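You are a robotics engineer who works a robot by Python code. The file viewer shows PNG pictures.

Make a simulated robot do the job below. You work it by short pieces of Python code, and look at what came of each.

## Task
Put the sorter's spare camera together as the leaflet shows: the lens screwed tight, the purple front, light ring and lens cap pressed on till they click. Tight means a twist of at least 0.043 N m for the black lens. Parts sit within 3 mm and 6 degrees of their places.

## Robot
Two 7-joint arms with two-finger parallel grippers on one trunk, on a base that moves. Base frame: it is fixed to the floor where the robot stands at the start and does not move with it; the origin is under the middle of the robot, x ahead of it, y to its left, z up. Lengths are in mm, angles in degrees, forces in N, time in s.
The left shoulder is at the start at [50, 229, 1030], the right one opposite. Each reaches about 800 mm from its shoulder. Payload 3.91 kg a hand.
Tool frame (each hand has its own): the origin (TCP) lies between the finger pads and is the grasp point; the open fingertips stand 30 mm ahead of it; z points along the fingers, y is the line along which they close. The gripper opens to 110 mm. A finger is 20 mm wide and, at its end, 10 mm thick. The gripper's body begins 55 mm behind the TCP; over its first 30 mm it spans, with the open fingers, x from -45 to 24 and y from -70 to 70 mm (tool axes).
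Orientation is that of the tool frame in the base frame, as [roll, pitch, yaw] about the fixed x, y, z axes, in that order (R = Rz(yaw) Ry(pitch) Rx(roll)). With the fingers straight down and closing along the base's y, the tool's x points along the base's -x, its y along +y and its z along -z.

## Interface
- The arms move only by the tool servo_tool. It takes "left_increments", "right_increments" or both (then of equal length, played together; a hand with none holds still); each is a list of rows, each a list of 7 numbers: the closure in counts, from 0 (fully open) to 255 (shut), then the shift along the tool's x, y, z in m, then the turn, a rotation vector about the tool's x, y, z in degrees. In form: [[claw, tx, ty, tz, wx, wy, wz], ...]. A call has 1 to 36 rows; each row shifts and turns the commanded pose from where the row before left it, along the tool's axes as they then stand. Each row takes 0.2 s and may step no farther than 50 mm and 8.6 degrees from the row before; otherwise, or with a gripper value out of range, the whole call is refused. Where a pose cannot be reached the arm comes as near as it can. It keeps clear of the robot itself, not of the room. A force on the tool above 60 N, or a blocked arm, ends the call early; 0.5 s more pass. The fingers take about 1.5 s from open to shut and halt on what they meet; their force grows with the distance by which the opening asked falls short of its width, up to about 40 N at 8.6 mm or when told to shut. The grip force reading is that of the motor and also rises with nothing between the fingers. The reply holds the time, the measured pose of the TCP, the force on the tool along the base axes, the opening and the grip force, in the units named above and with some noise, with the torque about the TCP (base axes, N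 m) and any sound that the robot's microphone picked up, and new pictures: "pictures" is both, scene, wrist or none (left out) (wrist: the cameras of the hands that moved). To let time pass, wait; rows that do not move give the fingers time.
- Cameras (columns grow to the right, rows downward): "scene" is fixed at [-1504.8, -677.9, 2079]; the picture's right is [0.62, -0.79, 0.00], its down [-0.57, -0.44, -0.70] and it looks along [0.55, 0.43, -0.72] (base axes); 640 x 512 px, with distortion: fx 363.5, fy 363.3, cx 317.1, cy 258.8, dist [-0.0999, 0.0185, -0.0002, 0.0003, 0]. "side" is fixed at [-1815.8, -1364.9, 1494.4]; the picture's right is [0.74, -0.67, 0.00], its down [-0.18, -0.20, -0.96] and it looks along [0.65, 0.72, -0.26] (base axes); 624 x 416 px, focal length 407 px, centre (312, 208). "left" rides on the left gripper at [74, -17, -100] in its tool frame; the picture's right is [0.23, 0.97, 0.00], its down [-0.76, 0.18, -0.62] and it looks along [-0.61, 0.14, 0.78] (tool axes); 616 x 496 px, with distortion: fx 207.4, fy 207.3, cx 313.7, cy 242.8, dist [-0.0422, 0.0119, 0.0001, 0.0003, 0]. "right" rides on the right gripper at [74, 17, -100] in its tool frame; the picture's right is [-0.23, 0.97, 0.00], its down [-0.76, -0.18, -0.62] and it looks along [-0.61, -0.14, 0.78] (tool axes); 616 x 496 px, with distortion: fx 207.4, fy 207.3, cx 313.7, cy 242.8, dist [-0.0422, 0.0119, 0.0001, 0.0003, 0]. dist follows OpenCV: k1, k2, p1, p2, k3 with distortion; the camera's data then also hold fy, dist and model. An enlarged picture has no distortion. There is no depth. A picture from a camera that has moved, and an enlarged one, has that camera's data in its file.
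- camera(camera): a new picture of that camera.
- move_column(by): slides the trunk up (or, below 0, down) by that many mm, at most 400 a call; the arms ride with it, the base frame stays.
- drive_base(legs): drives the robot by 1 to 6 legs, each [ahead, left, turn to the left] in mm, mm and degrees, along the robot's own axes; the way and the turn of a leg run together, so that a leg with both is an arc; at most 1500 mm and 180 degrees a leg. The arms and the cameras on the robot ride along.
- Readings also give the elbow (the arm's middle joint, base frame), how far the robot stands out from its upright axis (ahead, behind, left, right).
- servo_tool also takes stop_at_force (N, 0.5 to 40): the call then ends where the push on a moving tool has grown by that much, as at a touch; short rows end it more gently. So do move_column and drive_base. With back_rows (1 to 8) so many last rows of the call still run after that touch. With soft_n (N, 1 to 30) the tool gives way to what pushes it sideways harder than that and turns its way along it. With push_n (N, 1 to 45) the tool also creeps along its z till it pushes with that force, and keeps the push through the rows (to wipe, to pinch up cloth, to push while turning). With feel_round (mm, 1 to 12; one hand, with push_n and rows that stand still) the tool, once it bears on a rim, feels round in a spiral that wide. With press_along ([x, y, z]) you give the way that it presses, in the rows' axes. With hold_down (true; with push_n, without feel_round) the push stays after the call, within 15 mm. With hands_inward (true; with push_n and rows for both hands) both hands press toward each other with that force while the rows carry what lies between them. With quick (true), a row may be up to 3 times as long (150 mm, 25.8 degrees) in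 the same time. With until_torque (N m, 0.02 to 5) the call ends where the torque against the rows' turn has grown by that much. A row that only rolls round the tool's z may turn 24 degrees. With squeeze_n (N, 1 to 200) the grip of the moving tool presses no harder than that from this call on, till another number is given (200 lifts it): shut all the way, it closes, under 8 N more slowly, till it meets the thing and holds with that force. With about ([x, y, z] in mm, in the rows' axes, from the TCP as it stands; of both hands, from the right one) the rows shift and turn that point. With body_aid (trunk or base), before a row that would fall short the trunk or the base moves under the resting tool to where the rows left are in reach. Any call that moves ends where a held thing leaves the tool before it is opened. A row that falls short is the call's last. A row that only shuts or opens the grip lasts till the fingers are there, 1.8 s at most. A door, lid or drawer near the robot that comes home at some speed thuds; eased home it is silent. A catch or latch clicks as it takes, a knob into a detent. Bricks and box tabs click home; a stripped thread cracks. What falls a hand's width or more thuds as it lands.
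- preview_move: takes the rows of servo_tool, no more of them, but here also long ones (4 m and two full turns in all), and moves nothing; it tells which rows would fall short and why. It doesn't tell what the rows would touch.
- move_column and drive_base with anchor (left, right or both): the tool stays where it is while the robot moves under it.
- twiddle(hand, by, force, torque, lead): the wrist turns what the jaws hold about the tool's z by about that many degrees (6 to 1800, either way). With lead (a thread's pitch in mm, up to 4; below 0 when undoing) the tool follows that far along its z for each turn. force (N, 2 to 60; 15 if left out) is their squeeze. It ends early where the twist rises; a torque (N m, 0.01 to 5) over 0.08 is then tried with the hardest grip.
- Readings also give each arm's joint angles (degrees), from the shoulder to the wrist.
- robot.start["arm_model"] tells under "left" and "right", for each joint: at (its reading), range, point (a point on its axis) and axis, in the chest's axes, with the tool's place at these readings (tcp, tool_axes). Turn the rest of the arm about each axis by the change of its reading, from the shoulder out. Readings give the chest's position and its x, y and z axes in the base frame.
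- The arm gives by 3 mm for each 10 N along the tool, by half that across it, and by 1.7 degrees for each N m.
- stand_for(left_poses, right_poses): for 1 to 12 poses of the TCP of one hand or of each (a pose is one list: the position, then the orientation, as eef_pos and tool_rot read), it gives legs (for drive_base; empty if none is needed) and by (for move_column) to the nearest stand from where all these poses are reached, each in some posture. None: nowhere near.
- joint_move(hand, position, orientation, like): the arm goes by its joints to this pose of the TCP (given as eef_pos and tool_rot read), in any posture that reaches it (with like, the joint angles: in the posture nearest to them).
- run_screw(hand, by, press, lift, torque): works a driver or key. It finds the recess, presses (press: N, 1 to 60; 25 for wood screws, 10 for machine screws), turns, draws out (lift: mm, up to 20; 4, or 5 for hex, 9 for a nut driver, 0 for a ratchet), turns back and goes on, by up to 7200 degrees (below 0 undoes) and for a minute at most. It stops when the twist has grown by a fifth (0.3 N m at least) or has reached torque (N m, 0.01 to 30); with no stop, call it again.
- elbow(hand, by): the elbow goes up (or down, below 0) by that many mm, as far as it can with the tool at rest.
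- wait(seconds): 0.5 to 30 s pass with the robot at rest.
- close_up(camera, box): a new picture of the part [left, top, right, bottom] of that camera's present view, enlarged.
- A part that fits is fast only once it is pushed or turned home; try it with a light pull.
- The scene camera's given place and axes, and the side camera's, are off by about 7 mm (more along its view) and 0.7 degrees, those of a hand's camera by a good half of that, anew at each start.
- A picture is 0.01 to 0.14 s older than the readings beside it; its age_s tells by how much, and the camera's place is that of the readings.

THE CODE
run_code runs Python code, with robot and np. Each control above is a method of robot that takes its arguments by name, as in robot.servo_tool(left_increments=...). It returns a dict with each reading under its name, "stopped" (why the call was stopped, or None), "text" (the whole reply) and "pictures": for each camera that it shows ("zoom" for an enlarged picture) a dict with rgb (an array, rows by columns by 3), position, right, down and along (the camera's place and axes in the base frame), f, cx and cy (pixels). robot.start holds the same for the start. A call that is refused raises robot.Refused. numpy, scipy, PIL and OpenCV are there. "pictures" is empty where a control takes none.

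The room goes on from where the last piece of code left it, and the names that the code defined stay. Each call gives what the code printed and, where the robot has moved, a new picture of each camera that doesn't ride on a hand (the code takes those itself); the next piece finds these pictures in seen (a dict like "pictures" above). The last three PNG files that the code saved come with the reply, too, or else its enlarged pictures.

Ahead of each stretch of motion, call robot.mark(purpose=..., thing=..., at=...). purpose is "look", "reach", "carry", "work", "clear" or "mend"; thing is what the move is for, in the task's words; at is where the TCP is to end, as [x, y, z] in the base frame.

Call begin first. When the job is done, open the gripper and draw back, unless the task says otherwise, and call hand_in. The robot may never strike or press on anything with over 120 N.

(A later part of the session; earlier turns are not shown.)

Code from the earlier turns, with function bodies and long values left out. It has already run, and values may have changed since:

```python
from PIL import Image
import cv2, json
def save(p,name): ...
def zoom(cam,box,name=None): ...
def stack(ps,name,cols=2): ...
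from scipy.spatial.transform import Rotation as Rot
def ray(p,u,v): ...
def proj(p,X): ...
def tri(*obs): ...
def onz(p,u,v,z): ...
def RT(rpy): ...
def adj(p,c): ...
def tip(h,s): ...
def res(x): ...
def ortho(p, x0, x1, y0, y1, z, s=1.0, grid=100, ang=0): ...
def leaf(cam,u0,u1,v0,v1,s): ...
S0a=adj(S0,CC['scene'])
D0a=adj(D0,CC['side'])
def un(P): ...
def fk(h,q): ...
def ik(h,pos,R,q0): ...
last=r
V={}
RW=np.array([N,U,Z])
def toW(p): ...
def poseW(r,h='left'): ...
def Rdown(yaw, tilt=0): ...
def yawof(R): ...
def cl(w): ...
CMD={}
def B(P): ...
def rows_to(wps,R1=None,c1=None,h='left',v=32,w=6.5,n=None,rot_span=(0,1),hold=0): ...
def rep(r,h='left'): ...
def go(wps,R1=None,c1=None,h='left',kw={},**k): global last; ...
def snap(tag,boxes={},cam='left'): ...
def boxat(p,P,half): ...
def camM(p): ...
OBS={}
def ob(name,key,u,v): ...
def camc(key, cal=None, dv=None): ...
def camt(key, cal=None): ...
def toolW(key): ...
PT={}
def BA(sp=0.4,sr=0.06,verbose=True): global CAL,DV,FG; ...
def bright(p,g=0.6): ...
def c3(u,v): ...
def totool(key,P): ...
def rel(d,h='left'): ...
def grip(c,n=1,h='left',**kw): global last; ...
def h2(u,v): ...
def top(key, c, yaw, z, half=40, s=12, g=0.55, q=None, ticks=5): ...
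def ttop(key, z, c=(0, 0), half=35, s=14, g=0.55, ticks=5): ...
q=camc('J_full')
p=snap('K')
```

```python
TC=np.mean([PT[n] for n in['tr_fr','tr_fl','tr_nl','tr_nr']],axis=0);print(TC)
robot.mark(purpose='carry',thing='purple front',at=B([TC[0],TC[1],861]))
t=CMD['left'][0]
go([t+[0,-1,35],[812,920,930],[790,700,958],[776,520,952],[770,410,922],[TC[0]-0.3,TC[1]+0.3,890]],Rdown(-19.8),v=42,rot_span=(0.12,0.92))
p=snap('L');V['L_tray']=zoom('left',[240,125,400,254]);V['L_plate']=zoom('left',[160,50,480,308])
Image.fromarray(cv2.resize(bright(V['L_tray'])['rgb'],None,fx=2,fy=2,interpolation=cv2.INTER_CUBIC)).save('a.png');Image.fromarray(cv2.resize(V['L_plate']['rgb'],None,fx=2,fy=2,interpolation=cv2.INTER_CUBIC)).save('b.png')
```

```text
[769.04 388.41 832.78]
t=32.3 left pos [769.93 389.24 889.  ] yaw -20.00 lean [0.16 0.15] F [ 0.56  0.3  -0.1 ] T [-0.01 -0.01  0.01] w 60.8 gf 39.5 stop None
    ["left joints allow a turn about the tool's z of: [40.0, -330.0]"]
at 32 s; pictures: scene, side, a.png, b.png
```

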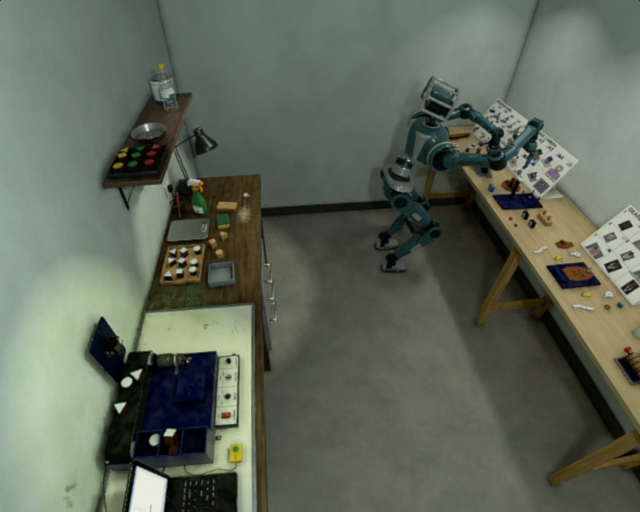

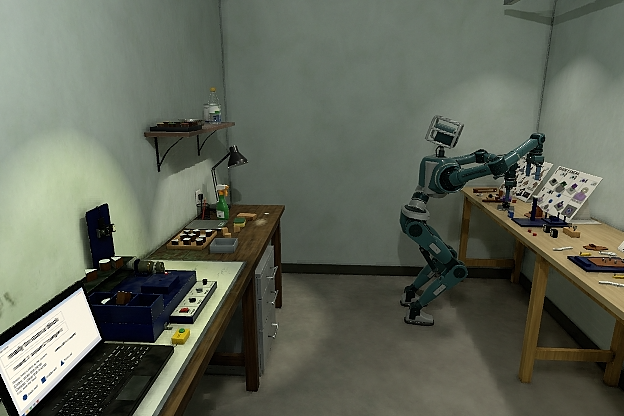

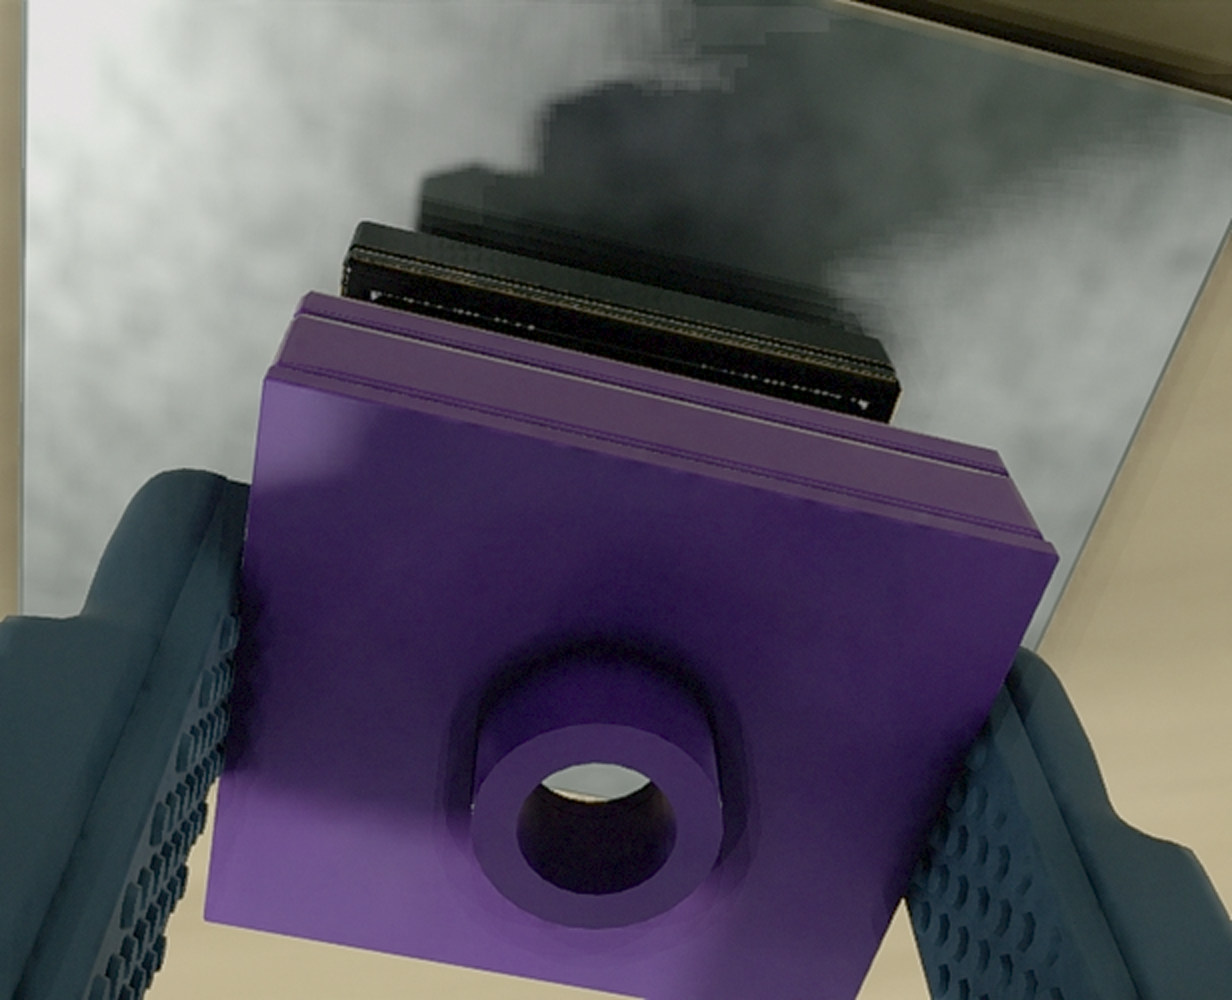

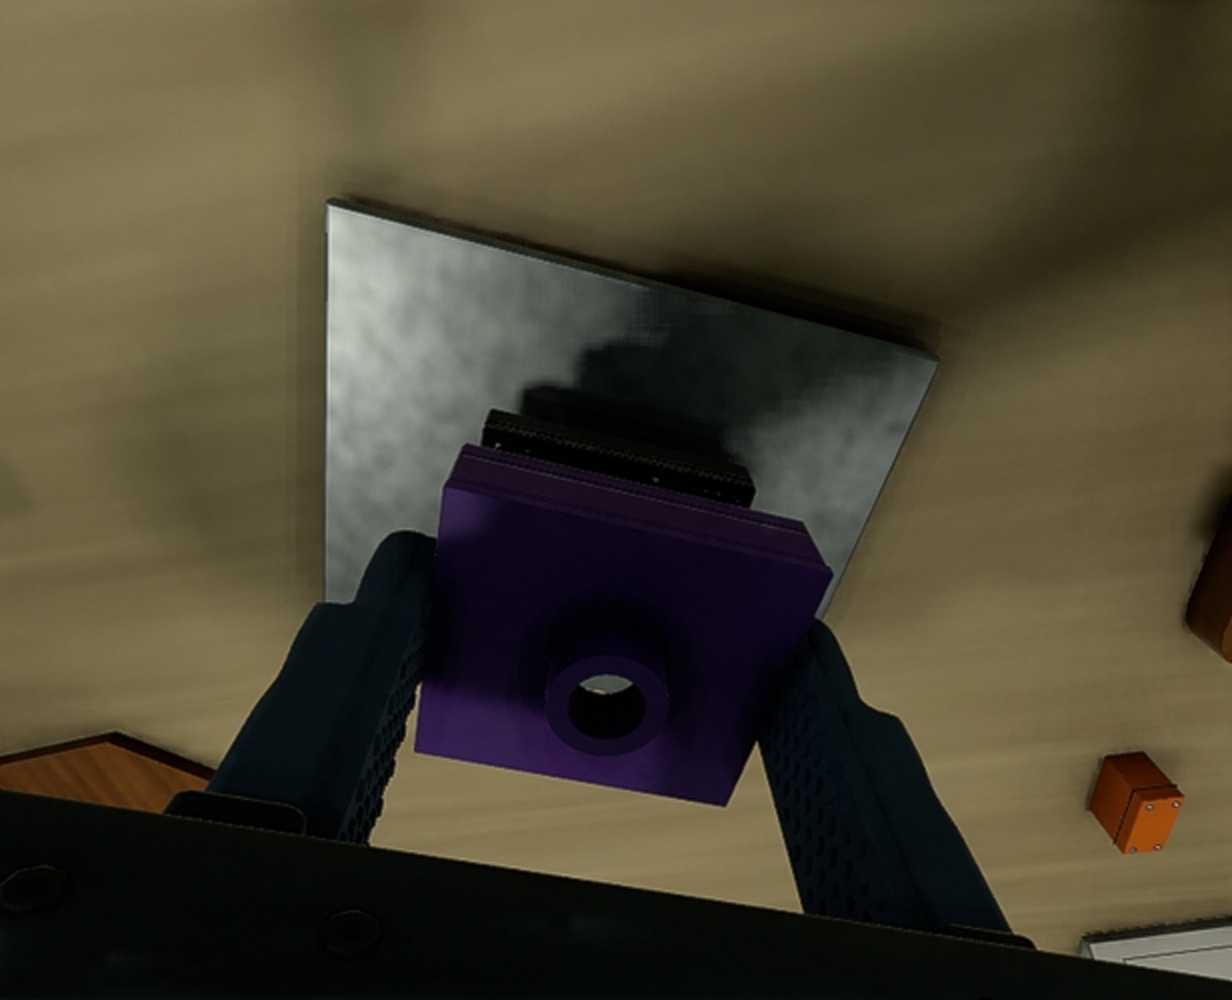

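```python
ob('tr_nl','L_tray',*h2(343,266));ob('tr_nr','L_tray',*h2(901,392));ob('pl_nl','L_plate',*h2(327,203));ob('pl_nr','L_plate',*h2(939,361));ob('o1','L_plate',*h2(1133,850));ob('o3','L_plate',*h2(1159,847));ob('o2','L_plate',*h2(1177,803))
OBS['p_a']=OBS['p_a'][:1]
BA(sp=0.9,verbose=False)
tr=np.array([totool('L_tray',PT[n]) for n in['tr_fr','tr_fl','tr_nl','tr_nr']]);print(tr,tr.mean(0))
print(np.array([totool('L_tray',PT[n]) for n in['pl_fr','pl_fl','pl_nl','pl_nr']]))
q=camt('L_tray');print('purple',[onz(q,*h2(*k),14) for k in[(265,381),(1059,558),(205,918)]],[onz(q,*h2(*k),34.6) for k in[(308,291),(998,451)]])
zr=tr[:,2].mean();print([onz(q,*h2(*k),zr) for k in[(343,266),(901,392)]])
Image.fromarray(np.hstack([ttop('L_tray',zr,half=42,s=10),ttop('L_tray',34.6,half=42,s=10)])).save('a.png')
```

```text
CAL [-3.66 -1.41  0.84 -0.02 -0.14  0.11] sd [0.71 0.43 1.16 0.14 0.18 0.11] FG [ 9.83  1.11 29.96] fres [ 0.   0.2 -0.1 -0.6 -0.3 -0.3 -0.3  0.4  0.2 -0.4  0.   0.2  0.3  0.5]
[[-21.73  26.13  54.49]
 [-22.12 -28.74  54.18]
 [ 21.81 -29.44  55.34]
 [ 22.04  26.44  55.93]] [ 0.   -1.4  54.99]
[[-47.84  63.56  80.82]
 [-48.96 -65.06  80.74]
 [ 49.11 -65.76  80.72]
 [ 50.01  62.17  81.8 ]]
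purple [array([ 25.53, -31.02,  14.  ]), array([25.55, 30.86, 14.  ]), array([-25.79, -31.04,  14.  ])] [array([ 25.67, -30.59,  34.6 ]), array([25.69, 30.43, 34.6 ])]
[array([ 21.89, -29.45,  54.99]), array([22.38, 26.19, 54.99])]
at 32 s; pictures: a.png
```

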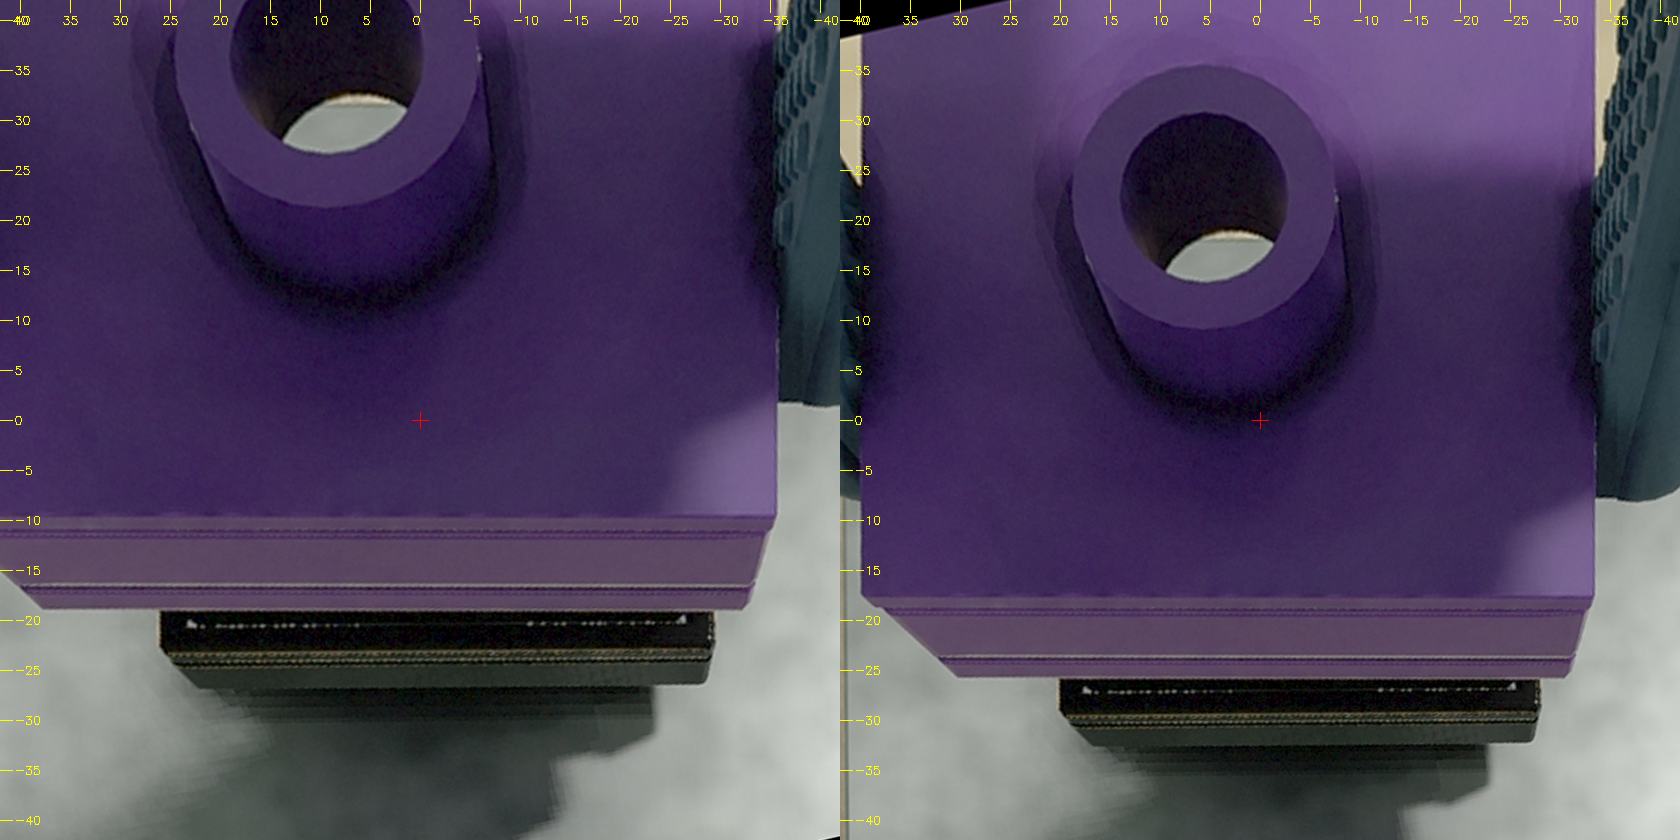

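```python
go([rel([0.25,-1.35,9]),rel([0.25,-1.35,17])],Rdown(yawof(CMD['left'][1])+0.45),n=4)
go([rel([0,0,14])],n=10,kw=dict(stop_at_force=5))
p=snap('M');V['M_tray']=zoom('left',[240,125,400,254]);V['M_plate']=zoom('left',[150,40,490,314])
Image.fromarray(cv2.resize(bright(V['M_tray'])['rgb'],None,fx=2,fy=2,interpolation=cv2.INTER_CUBIC)).save('a.png')
def sideview(name='b.png',P=None):
    P=RW.T@np.array([769,388.4,835.]) if P is None else P
    u,v=proj(D0a,P)[0];a=zoom('side',[int(u-12),int(v-9),int(u+12),int(v+7)])
    u,v=proj(S0a,P)[0];b=zoom('scene',[int(u-11),int(v-9),int(u+11),int(v+9)])
    stack([bright(a,.7),bright(b,.7)],name);return a,b
sideview();
```

```text
t=33.4 left pos [768.07 387.7  871.7 ] yaw -19.50 lean [0.03 0.09] F [-0.19 -0.78  0.  ] T [ 0.01  0.   -0.03] w 60.8 gf 39.8 stop None
    ["left joints allow a turn about the tool's z of: [40.0, -320.0]"]
t=35.8 left pos [768.61 388.42 861.5 ] yaw -19.40 lean [-0.03  0.22] F [-0.34 -0.51 -0.9 ] T [-0.11  0.03  0.  ] w 60.8 gf 39.5 stop stopped in row 9 (left hand): the force on the tool changed by as much as was asked; the commanded pose now lies on the row's line, as far along as the tool got
    ["left joints allow a turn about the tool's z of: [40.0, -320.0]", 'heard: snap', "stopped in row 9 (left hand): the force on the tool changed by as much as was asked; the commanded pose now lies on the row's line, as far along as the tool got"]
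at 36 s; pictures: scene, side, a.png, b.png
```

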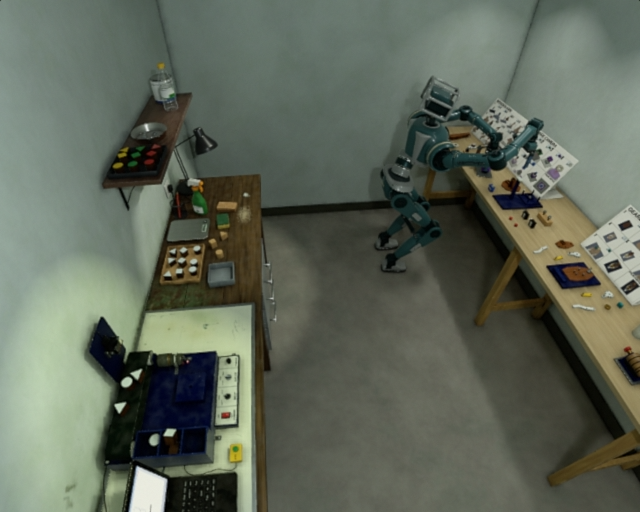

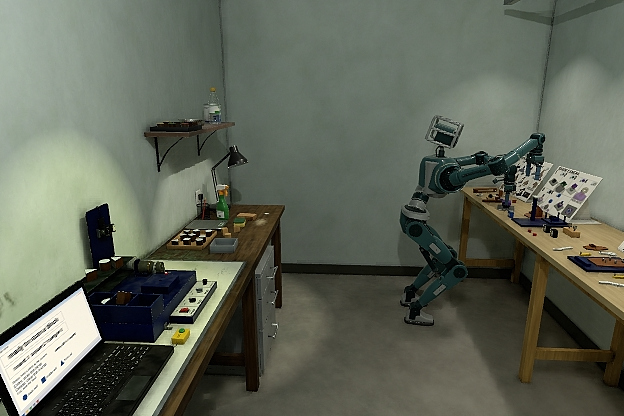

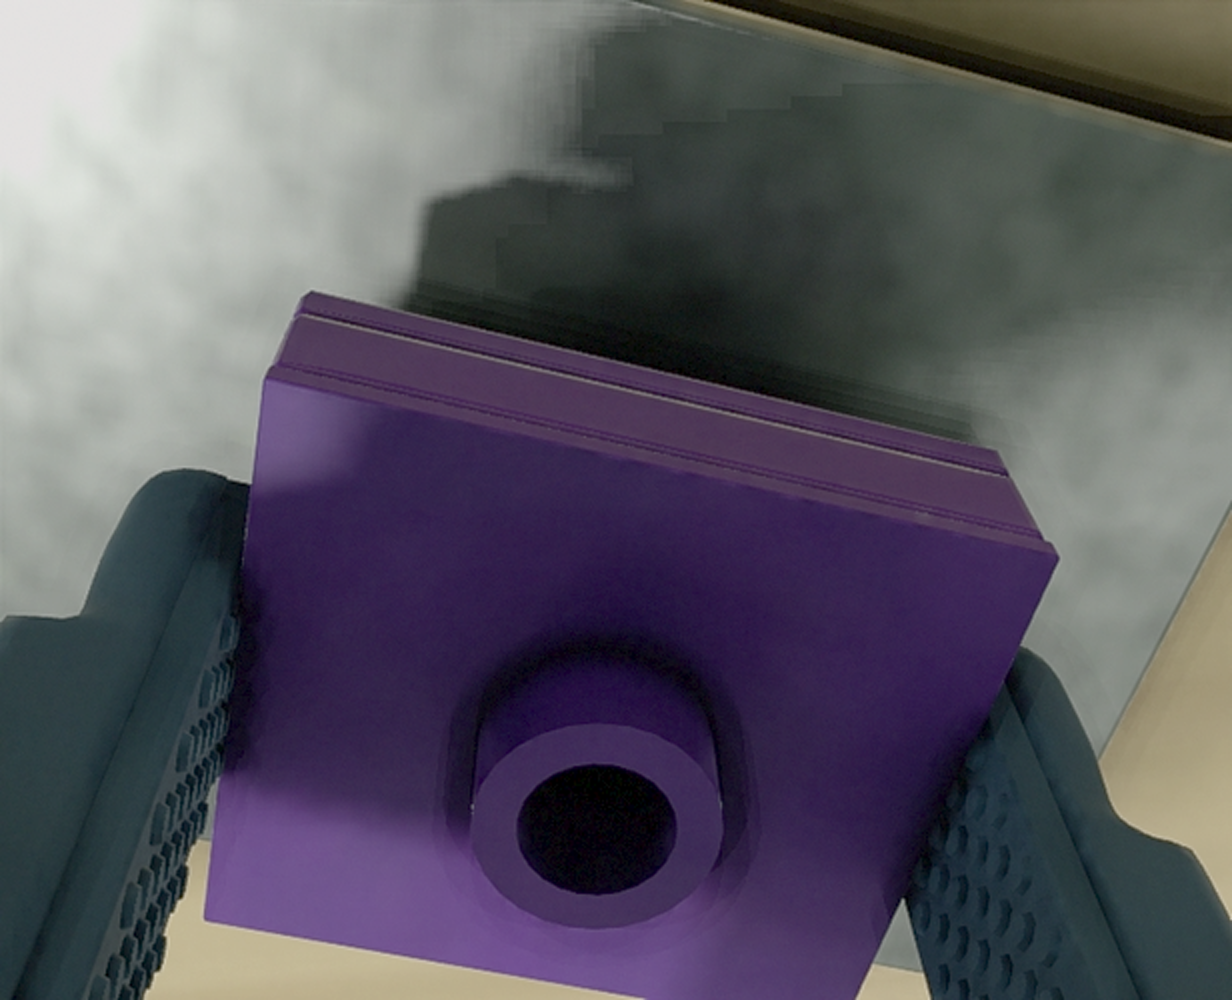

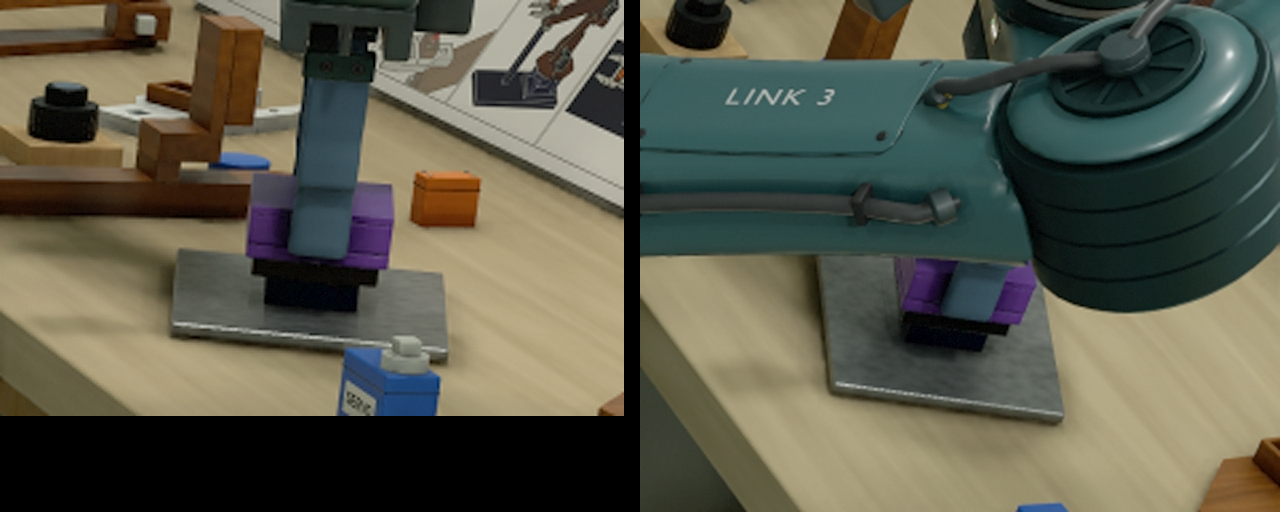

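```python
robot.mark(purpose='work',thing='purple front',at=B([768.6,388.4,861.5]))
r=go([rel([0,0,5.5])],n=3,hold=2);print(r.get('left_mean force'))
r=go([rel([0,0,-6.6])],n=3,hold=3);print(r.get('left_mean force'))
```

```text
t=36.8 left pos [768.61 388.42 861.5 ] yaw -19.40 lean [-0.06  0.13] F [ 0.21  2.41 10.3 ] T [-0.07  0.12  0.  ] w 60.8 gf 39.8 stop None
    ["left joints allow a turn about the tool's z of: [40.0, -320.0]"]
[0.57, 1.35, 10.09]
t=38.1 left pos [768.61 388.42 861.5 ] yaw -19.40 lean [-0.03  0.22] F [ 1.04  0.53 -3.  ] T [-0.11  0.04  0.04] w 60.8 gf 39.7 stop None
    ["left joints allow a turn about the tool's z of: [40.0, -320.0]"]
[-0.21, 0.17, -2.71]
at 38 s; pictures: scene, side
```

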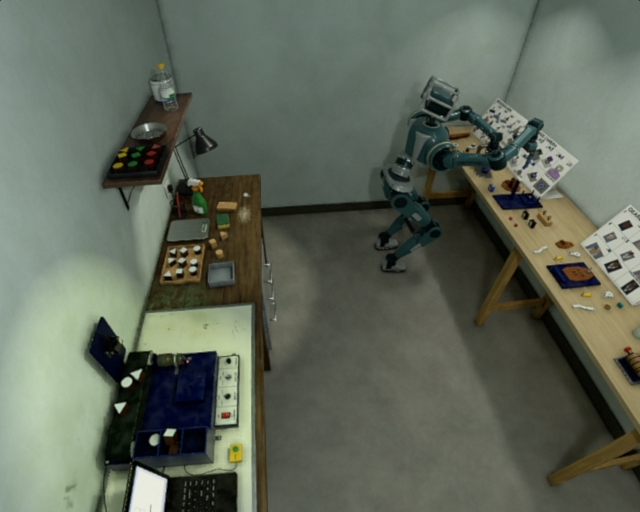

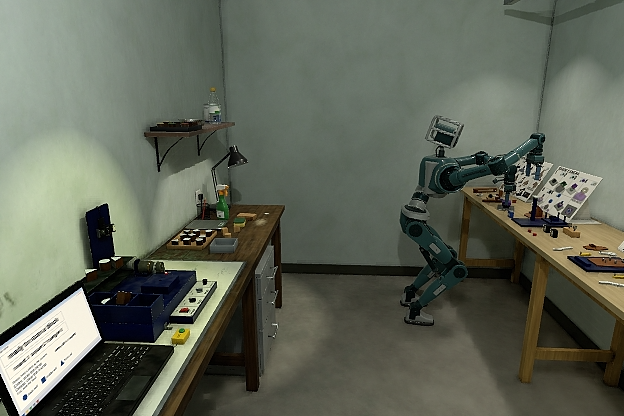

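```python
robot.mark(purpose='clear',thing='purple front',at=B([765,430,935]))
go([rel([0,0,1.1])],c1=cl(74),n=2,hold=2)
t=CMD['left'][0]
go([t+[0,0,28],[766,428,935]],Rdown(-15),cl(66) if False else cl(74),rot_span=(0.45,1))
p=snap('N');V['N_tray']=zoom('left',boxat(p,[768,388,845],62));V['N_plate']=zoom('left',boxat(p,[768,388,808],125))
Image.fromarray(cv2.resize(bright(V['N_tray'],.8)['rgb'],None,fx=2,fy=2,interpolation=cv2.INTER_CUBIC)).save('a.png');Image.fromarray(cv2.resize(V['N_plate']['rgb'],None,fx=2,fy=2,interpolation=cv2.INTER_CUBIC)).save('b.png')
Image.fromarray(top('A_ring',[711,751],0,807.5,half=32,s=12,g=1)).save('c.png')
```

```text
t=39.3 left pos [768.26 388.48 861.7 ] yaw -19.50 lean [-0.26 -0.12] F [-0.51  0.62  0.4 ] T [ 0.01  0.01 -0.04] w 74.1 gf 0.1 stop None
    ["left joints allow a turn about the tool's z of: [40.0, -320.0]"]
t=40.6 left pos [765.37 428.51 937.7 ] yaw -15.30 lean [-0.08 -0.29] F [-0.09  0.49  0.4 ] T [-0.    0.03 -0.03] w 74.1 gf 0.1 stop None
    ["left joints allow a turn about the tool's z of: [50.0, -320.0]"]
at 41 s; pictures: scene, side, a.png, b.png, c.png
```

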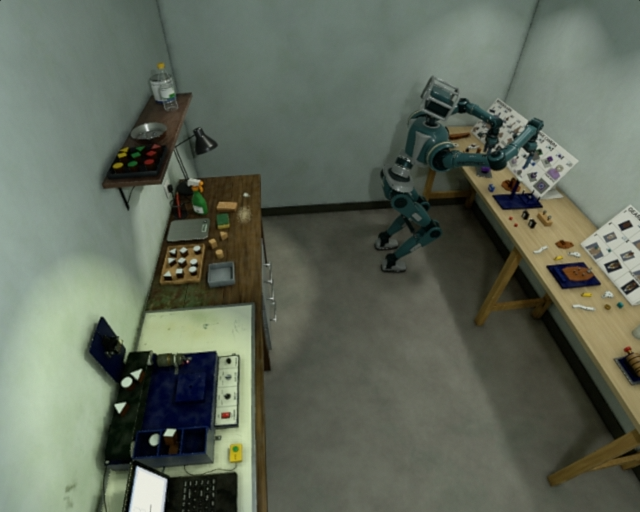

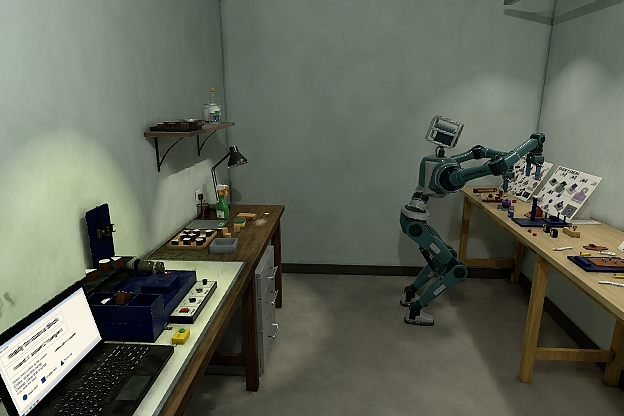

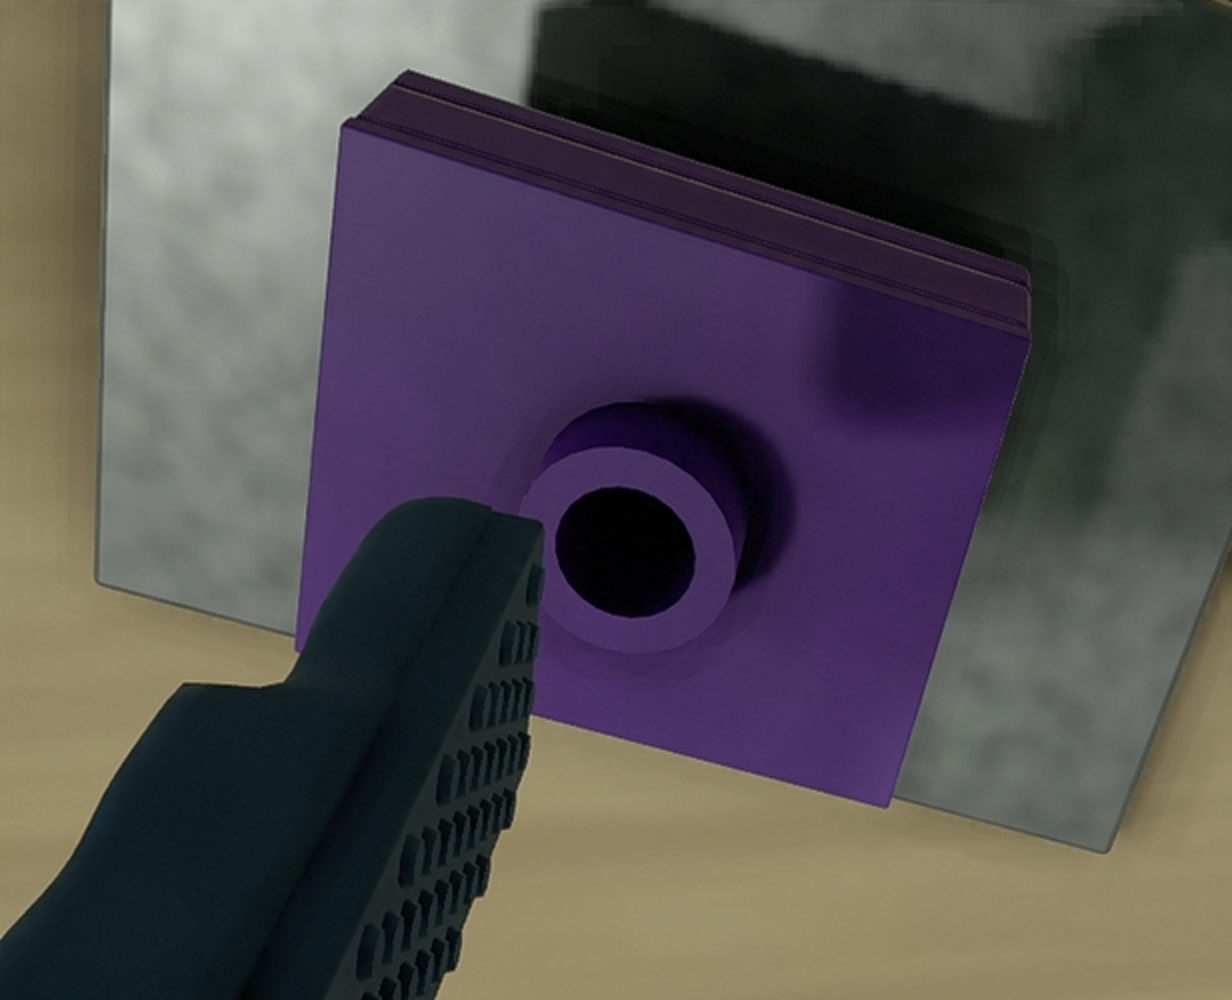

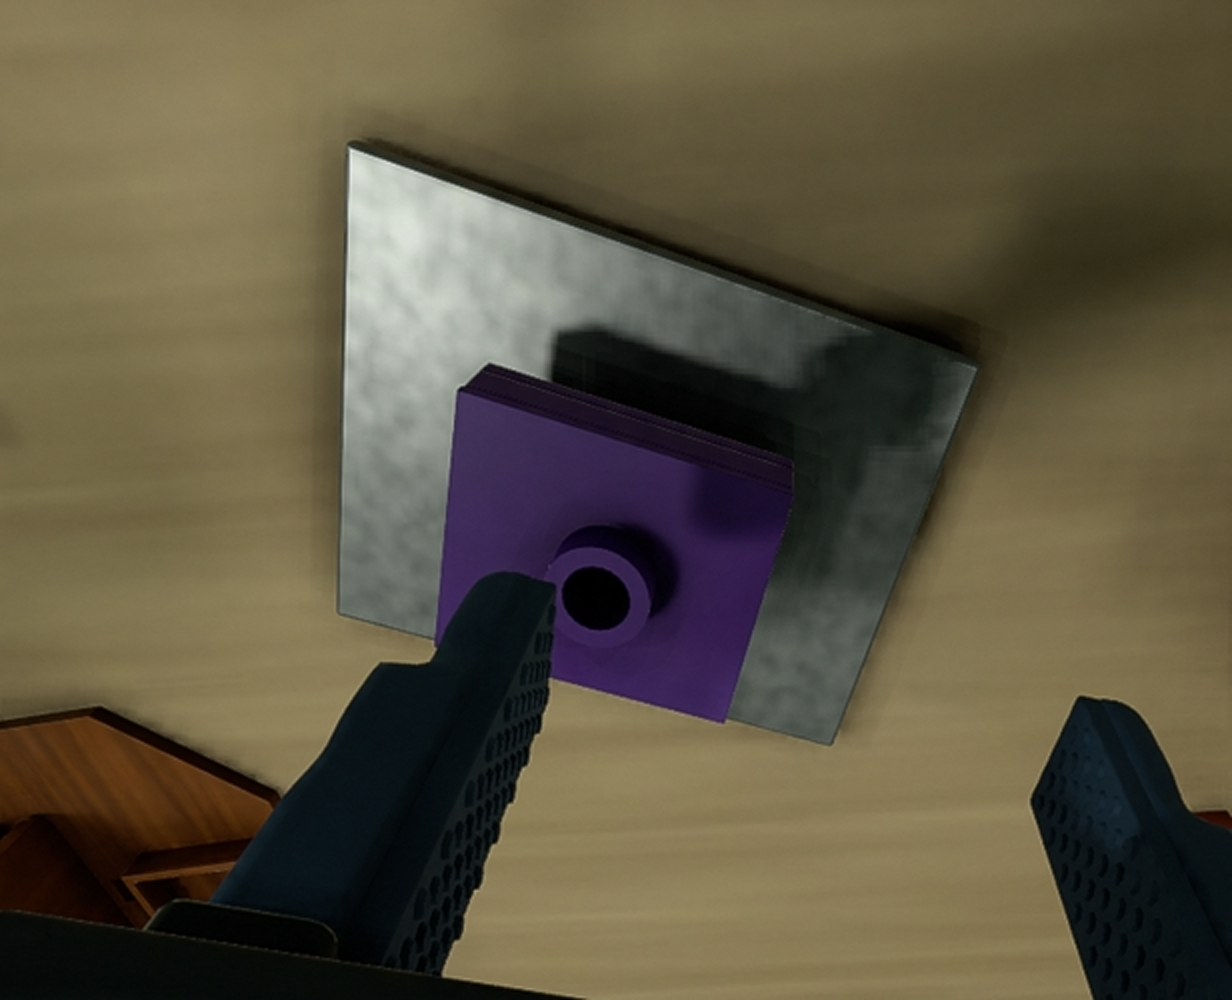

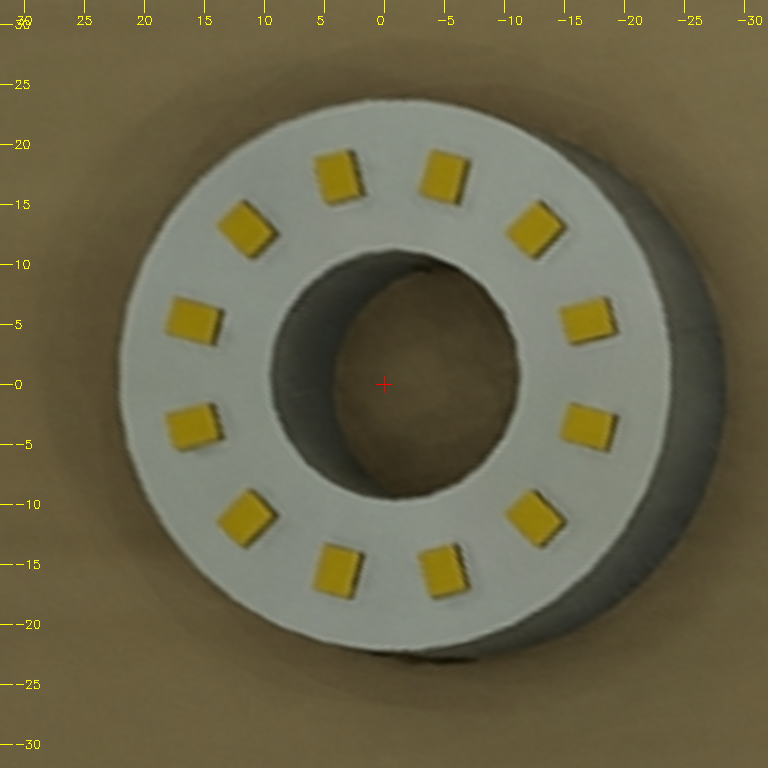

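```python
for n,a in [('pl_nl',(348,146)),('pl_nr',(979,369)),('pl_fr',(832,744)),('pl_fl',(338,614))]: ob(n,'N_plate',*h2(*a))
for n,a in [('q_nl',(341,126)),('q_nr',(1031,342)),('q_fr',(889,808)),('tube',(625,551))]: ob(n,'N_tray',*h2(*a))
robot.mark(purpose='reach',thing='light ring',at=B([711.8,750.1,831]))
go([[745,540,945],[720,690,925],[711.8,750.1,875]],Rdown(-15),cl(62),v=40)
p=snap('O');V['O_ring']=zoom('left',boxat(p,[711.8,750.1,807],60));V['O_lens']=zoom('left',boxat(p,[752,642,822],60))
stack([V['O_ring'],bright(V['O_lens'],.7),p],'a.png')
Image.fromarray(ttop('O_ring',poseW(last)[0][2]-807.5,half=32,s=12,g=1)).save('b.png')
```

```text
t=43.4 left pos [711.8  750.84 875.2 ] yaw -15.50 lean [-0.27 -0.24] F [-1.01  0.53  0.  ] T [ 0.03 -0.01 -0.01] w 62.1 gf 0.2 stop None
    ["left joints allow a turn about the tool's z of: [20.0, -320.0]"]
at 43 s; pictures: scene, side, a.png, b.png
```

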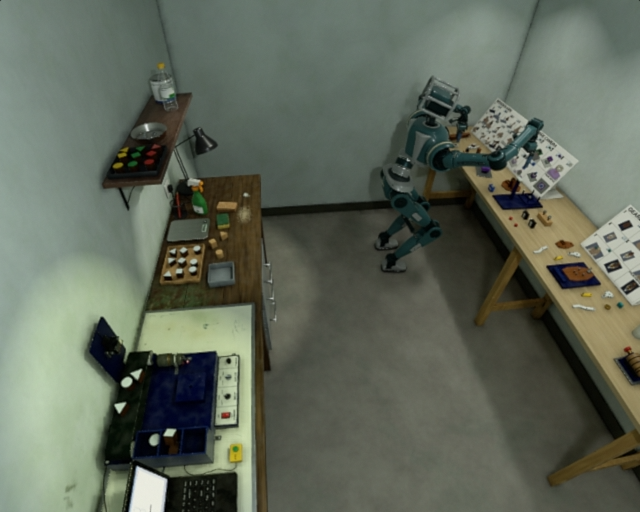

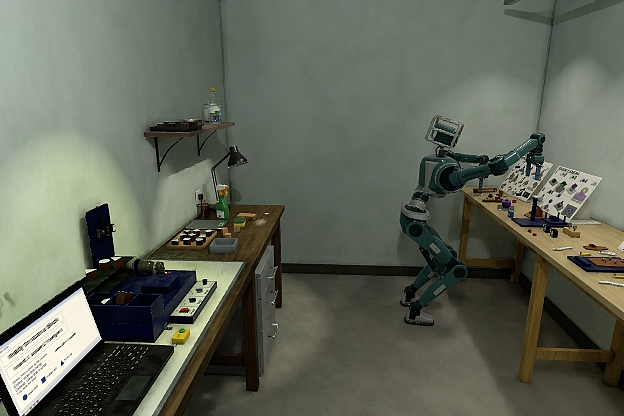

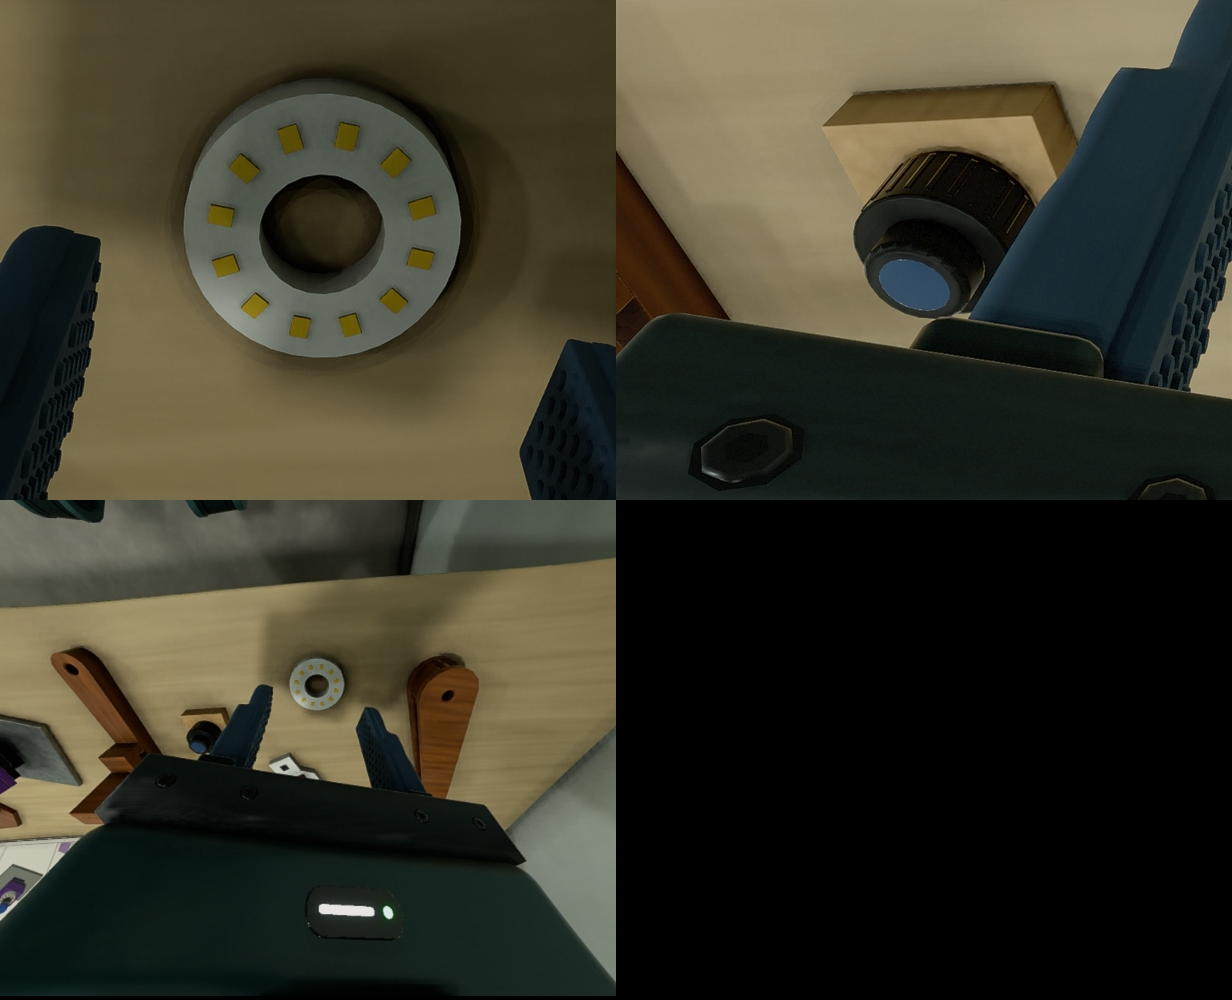

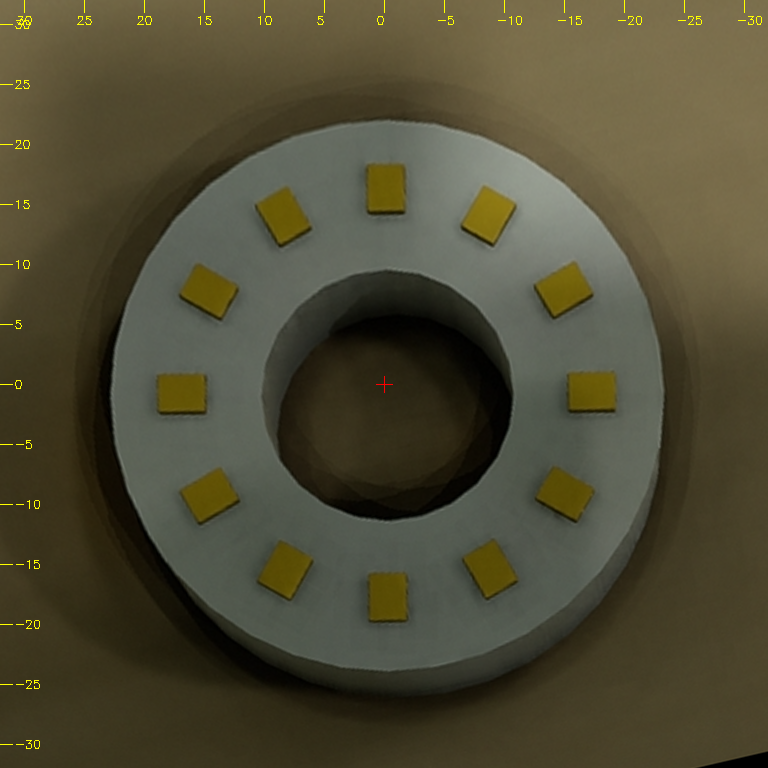

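```python
ob('lens','O_lens',915-616,283)
tgt=rel([0.95,-0.3,44.2]);mid=rel([0.95,-0.3,25])
CMD['left'][1]=Rot.from_rotvec(np.radians([-0.2,-0.22,-0.35])).as_matrix()@CMD['left'][1]
go([mid,tgt],Rdown(-15.2),cl(57),v=14)
grip(255,1,squeeze_n=30)
p=snap('P');V['P_ring']=zoom('left',[250,140,390,253])
Image.fromarray(cv2.resize(V['P_ring']['rgb'],None,fx=2,fy=2,interpolation=cv2.INTER_CUBIC)).save('a.png')
Image.fromarray(ttop('P_ring',23.5,half=32,s=12,g=.8)).save('b.png')
```

```text
t=44.8 left pos [712.22 750.99 832.  ] yaw -14.90 lean [ 0.26 -0.17] F [-0.06 -0.36  1.3 ] T [-0.01  0.02  0.02] w 56.8 gf 0.0 stop None
    ["left joints allow a turn about the tool's z of: [20.0, -320.0]"]
t=45.8 left pos [712.72 751.08 831.8 ] yaw -14.90 lean [ 0.24 -0.27] F [-0.35 -0.22  0.  ] T [-0.01  0.01 -0.02] w 45.0 gf 27.5 stop None
    ["left joints allow a turn about the tool's z of: [20.0, -320.0]"]
at 46 s; pictures: scene, side, a.png, b.png
```

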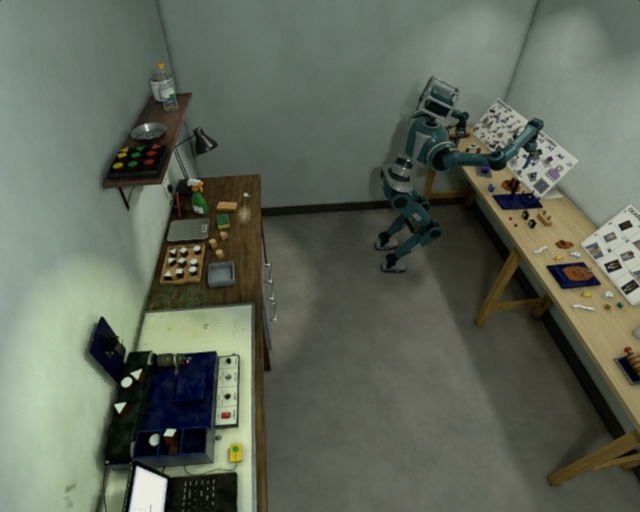

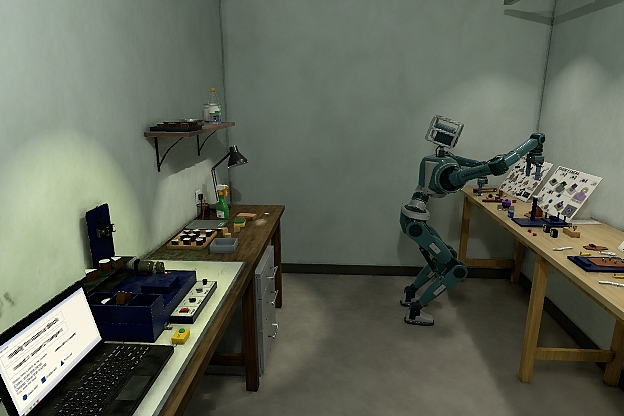

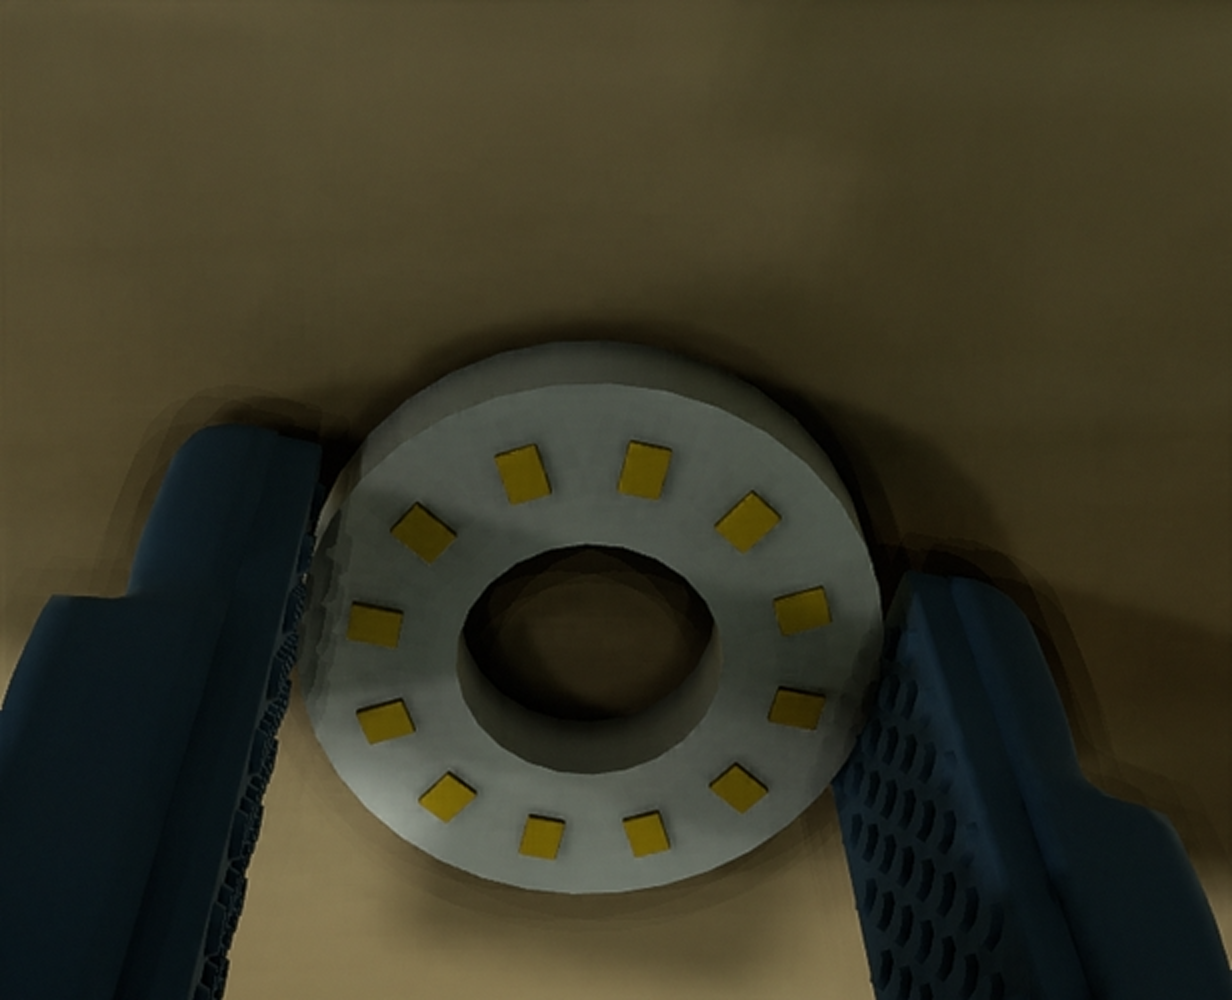

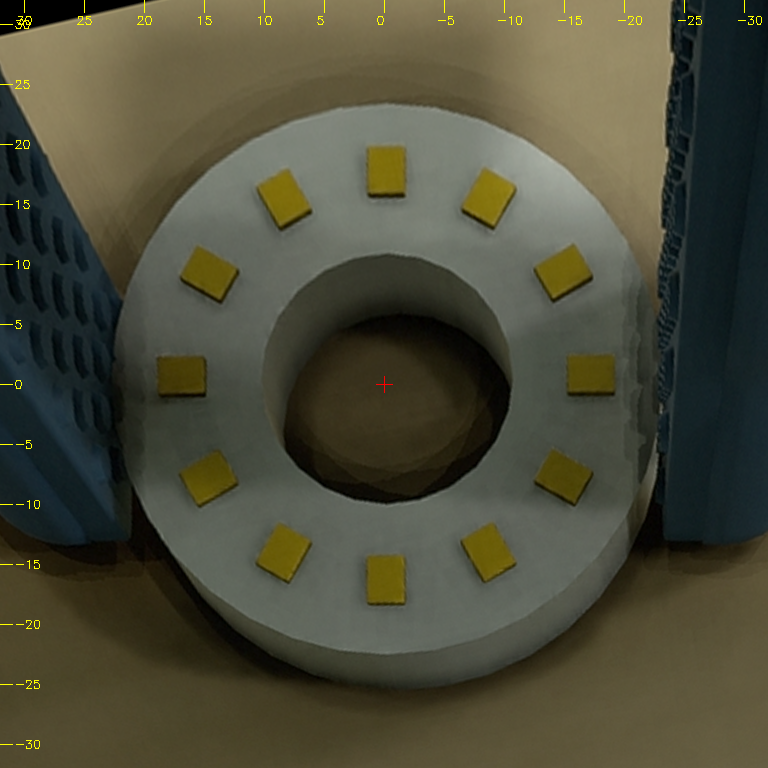

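```python
robot.mark(purpose='carry',thing='light ring',at=B([768.5,388.6,879]))
t=CMD['left'][0]
go([t+[0,-1,30],[715,690,905],[735,540,935],[762,415,925],[768.3,388.8,905]],Rdown(-19.6),v=40)
p=snap('Q');V['Q_tray']=zoom('left',[240,125,400,254]);V['Q_plate']=zoom('left',[160,50,480,308])
Image.fromarray(cv2.resize(bright(V['Q_tray'],.7)['rgb'],None,fx=2,fy=2,interpolation=cv2.INTER_CUBIC)).save('a.png');Image.fromarray(cv2.resize(V['Q_plate']['rgb'],None,fx=2,fy=2,interpolation=cv2.INTER_CUBIC)).save('b.png')
```

```text
t=49.0 left pos [770.55 387.56 905.8 ] yaw -19.30 lean [ 0.19 -0.07] F [-0.21  0.06  1.2 ] T [0.01 0.01 0.  ] w 45.0 gf 26.8 stop None
    ["left joints allow a turn about the tool's z of: [40.0, -330.0]"]
at 49 s; pictures: scene, side, a.png, b.png
```

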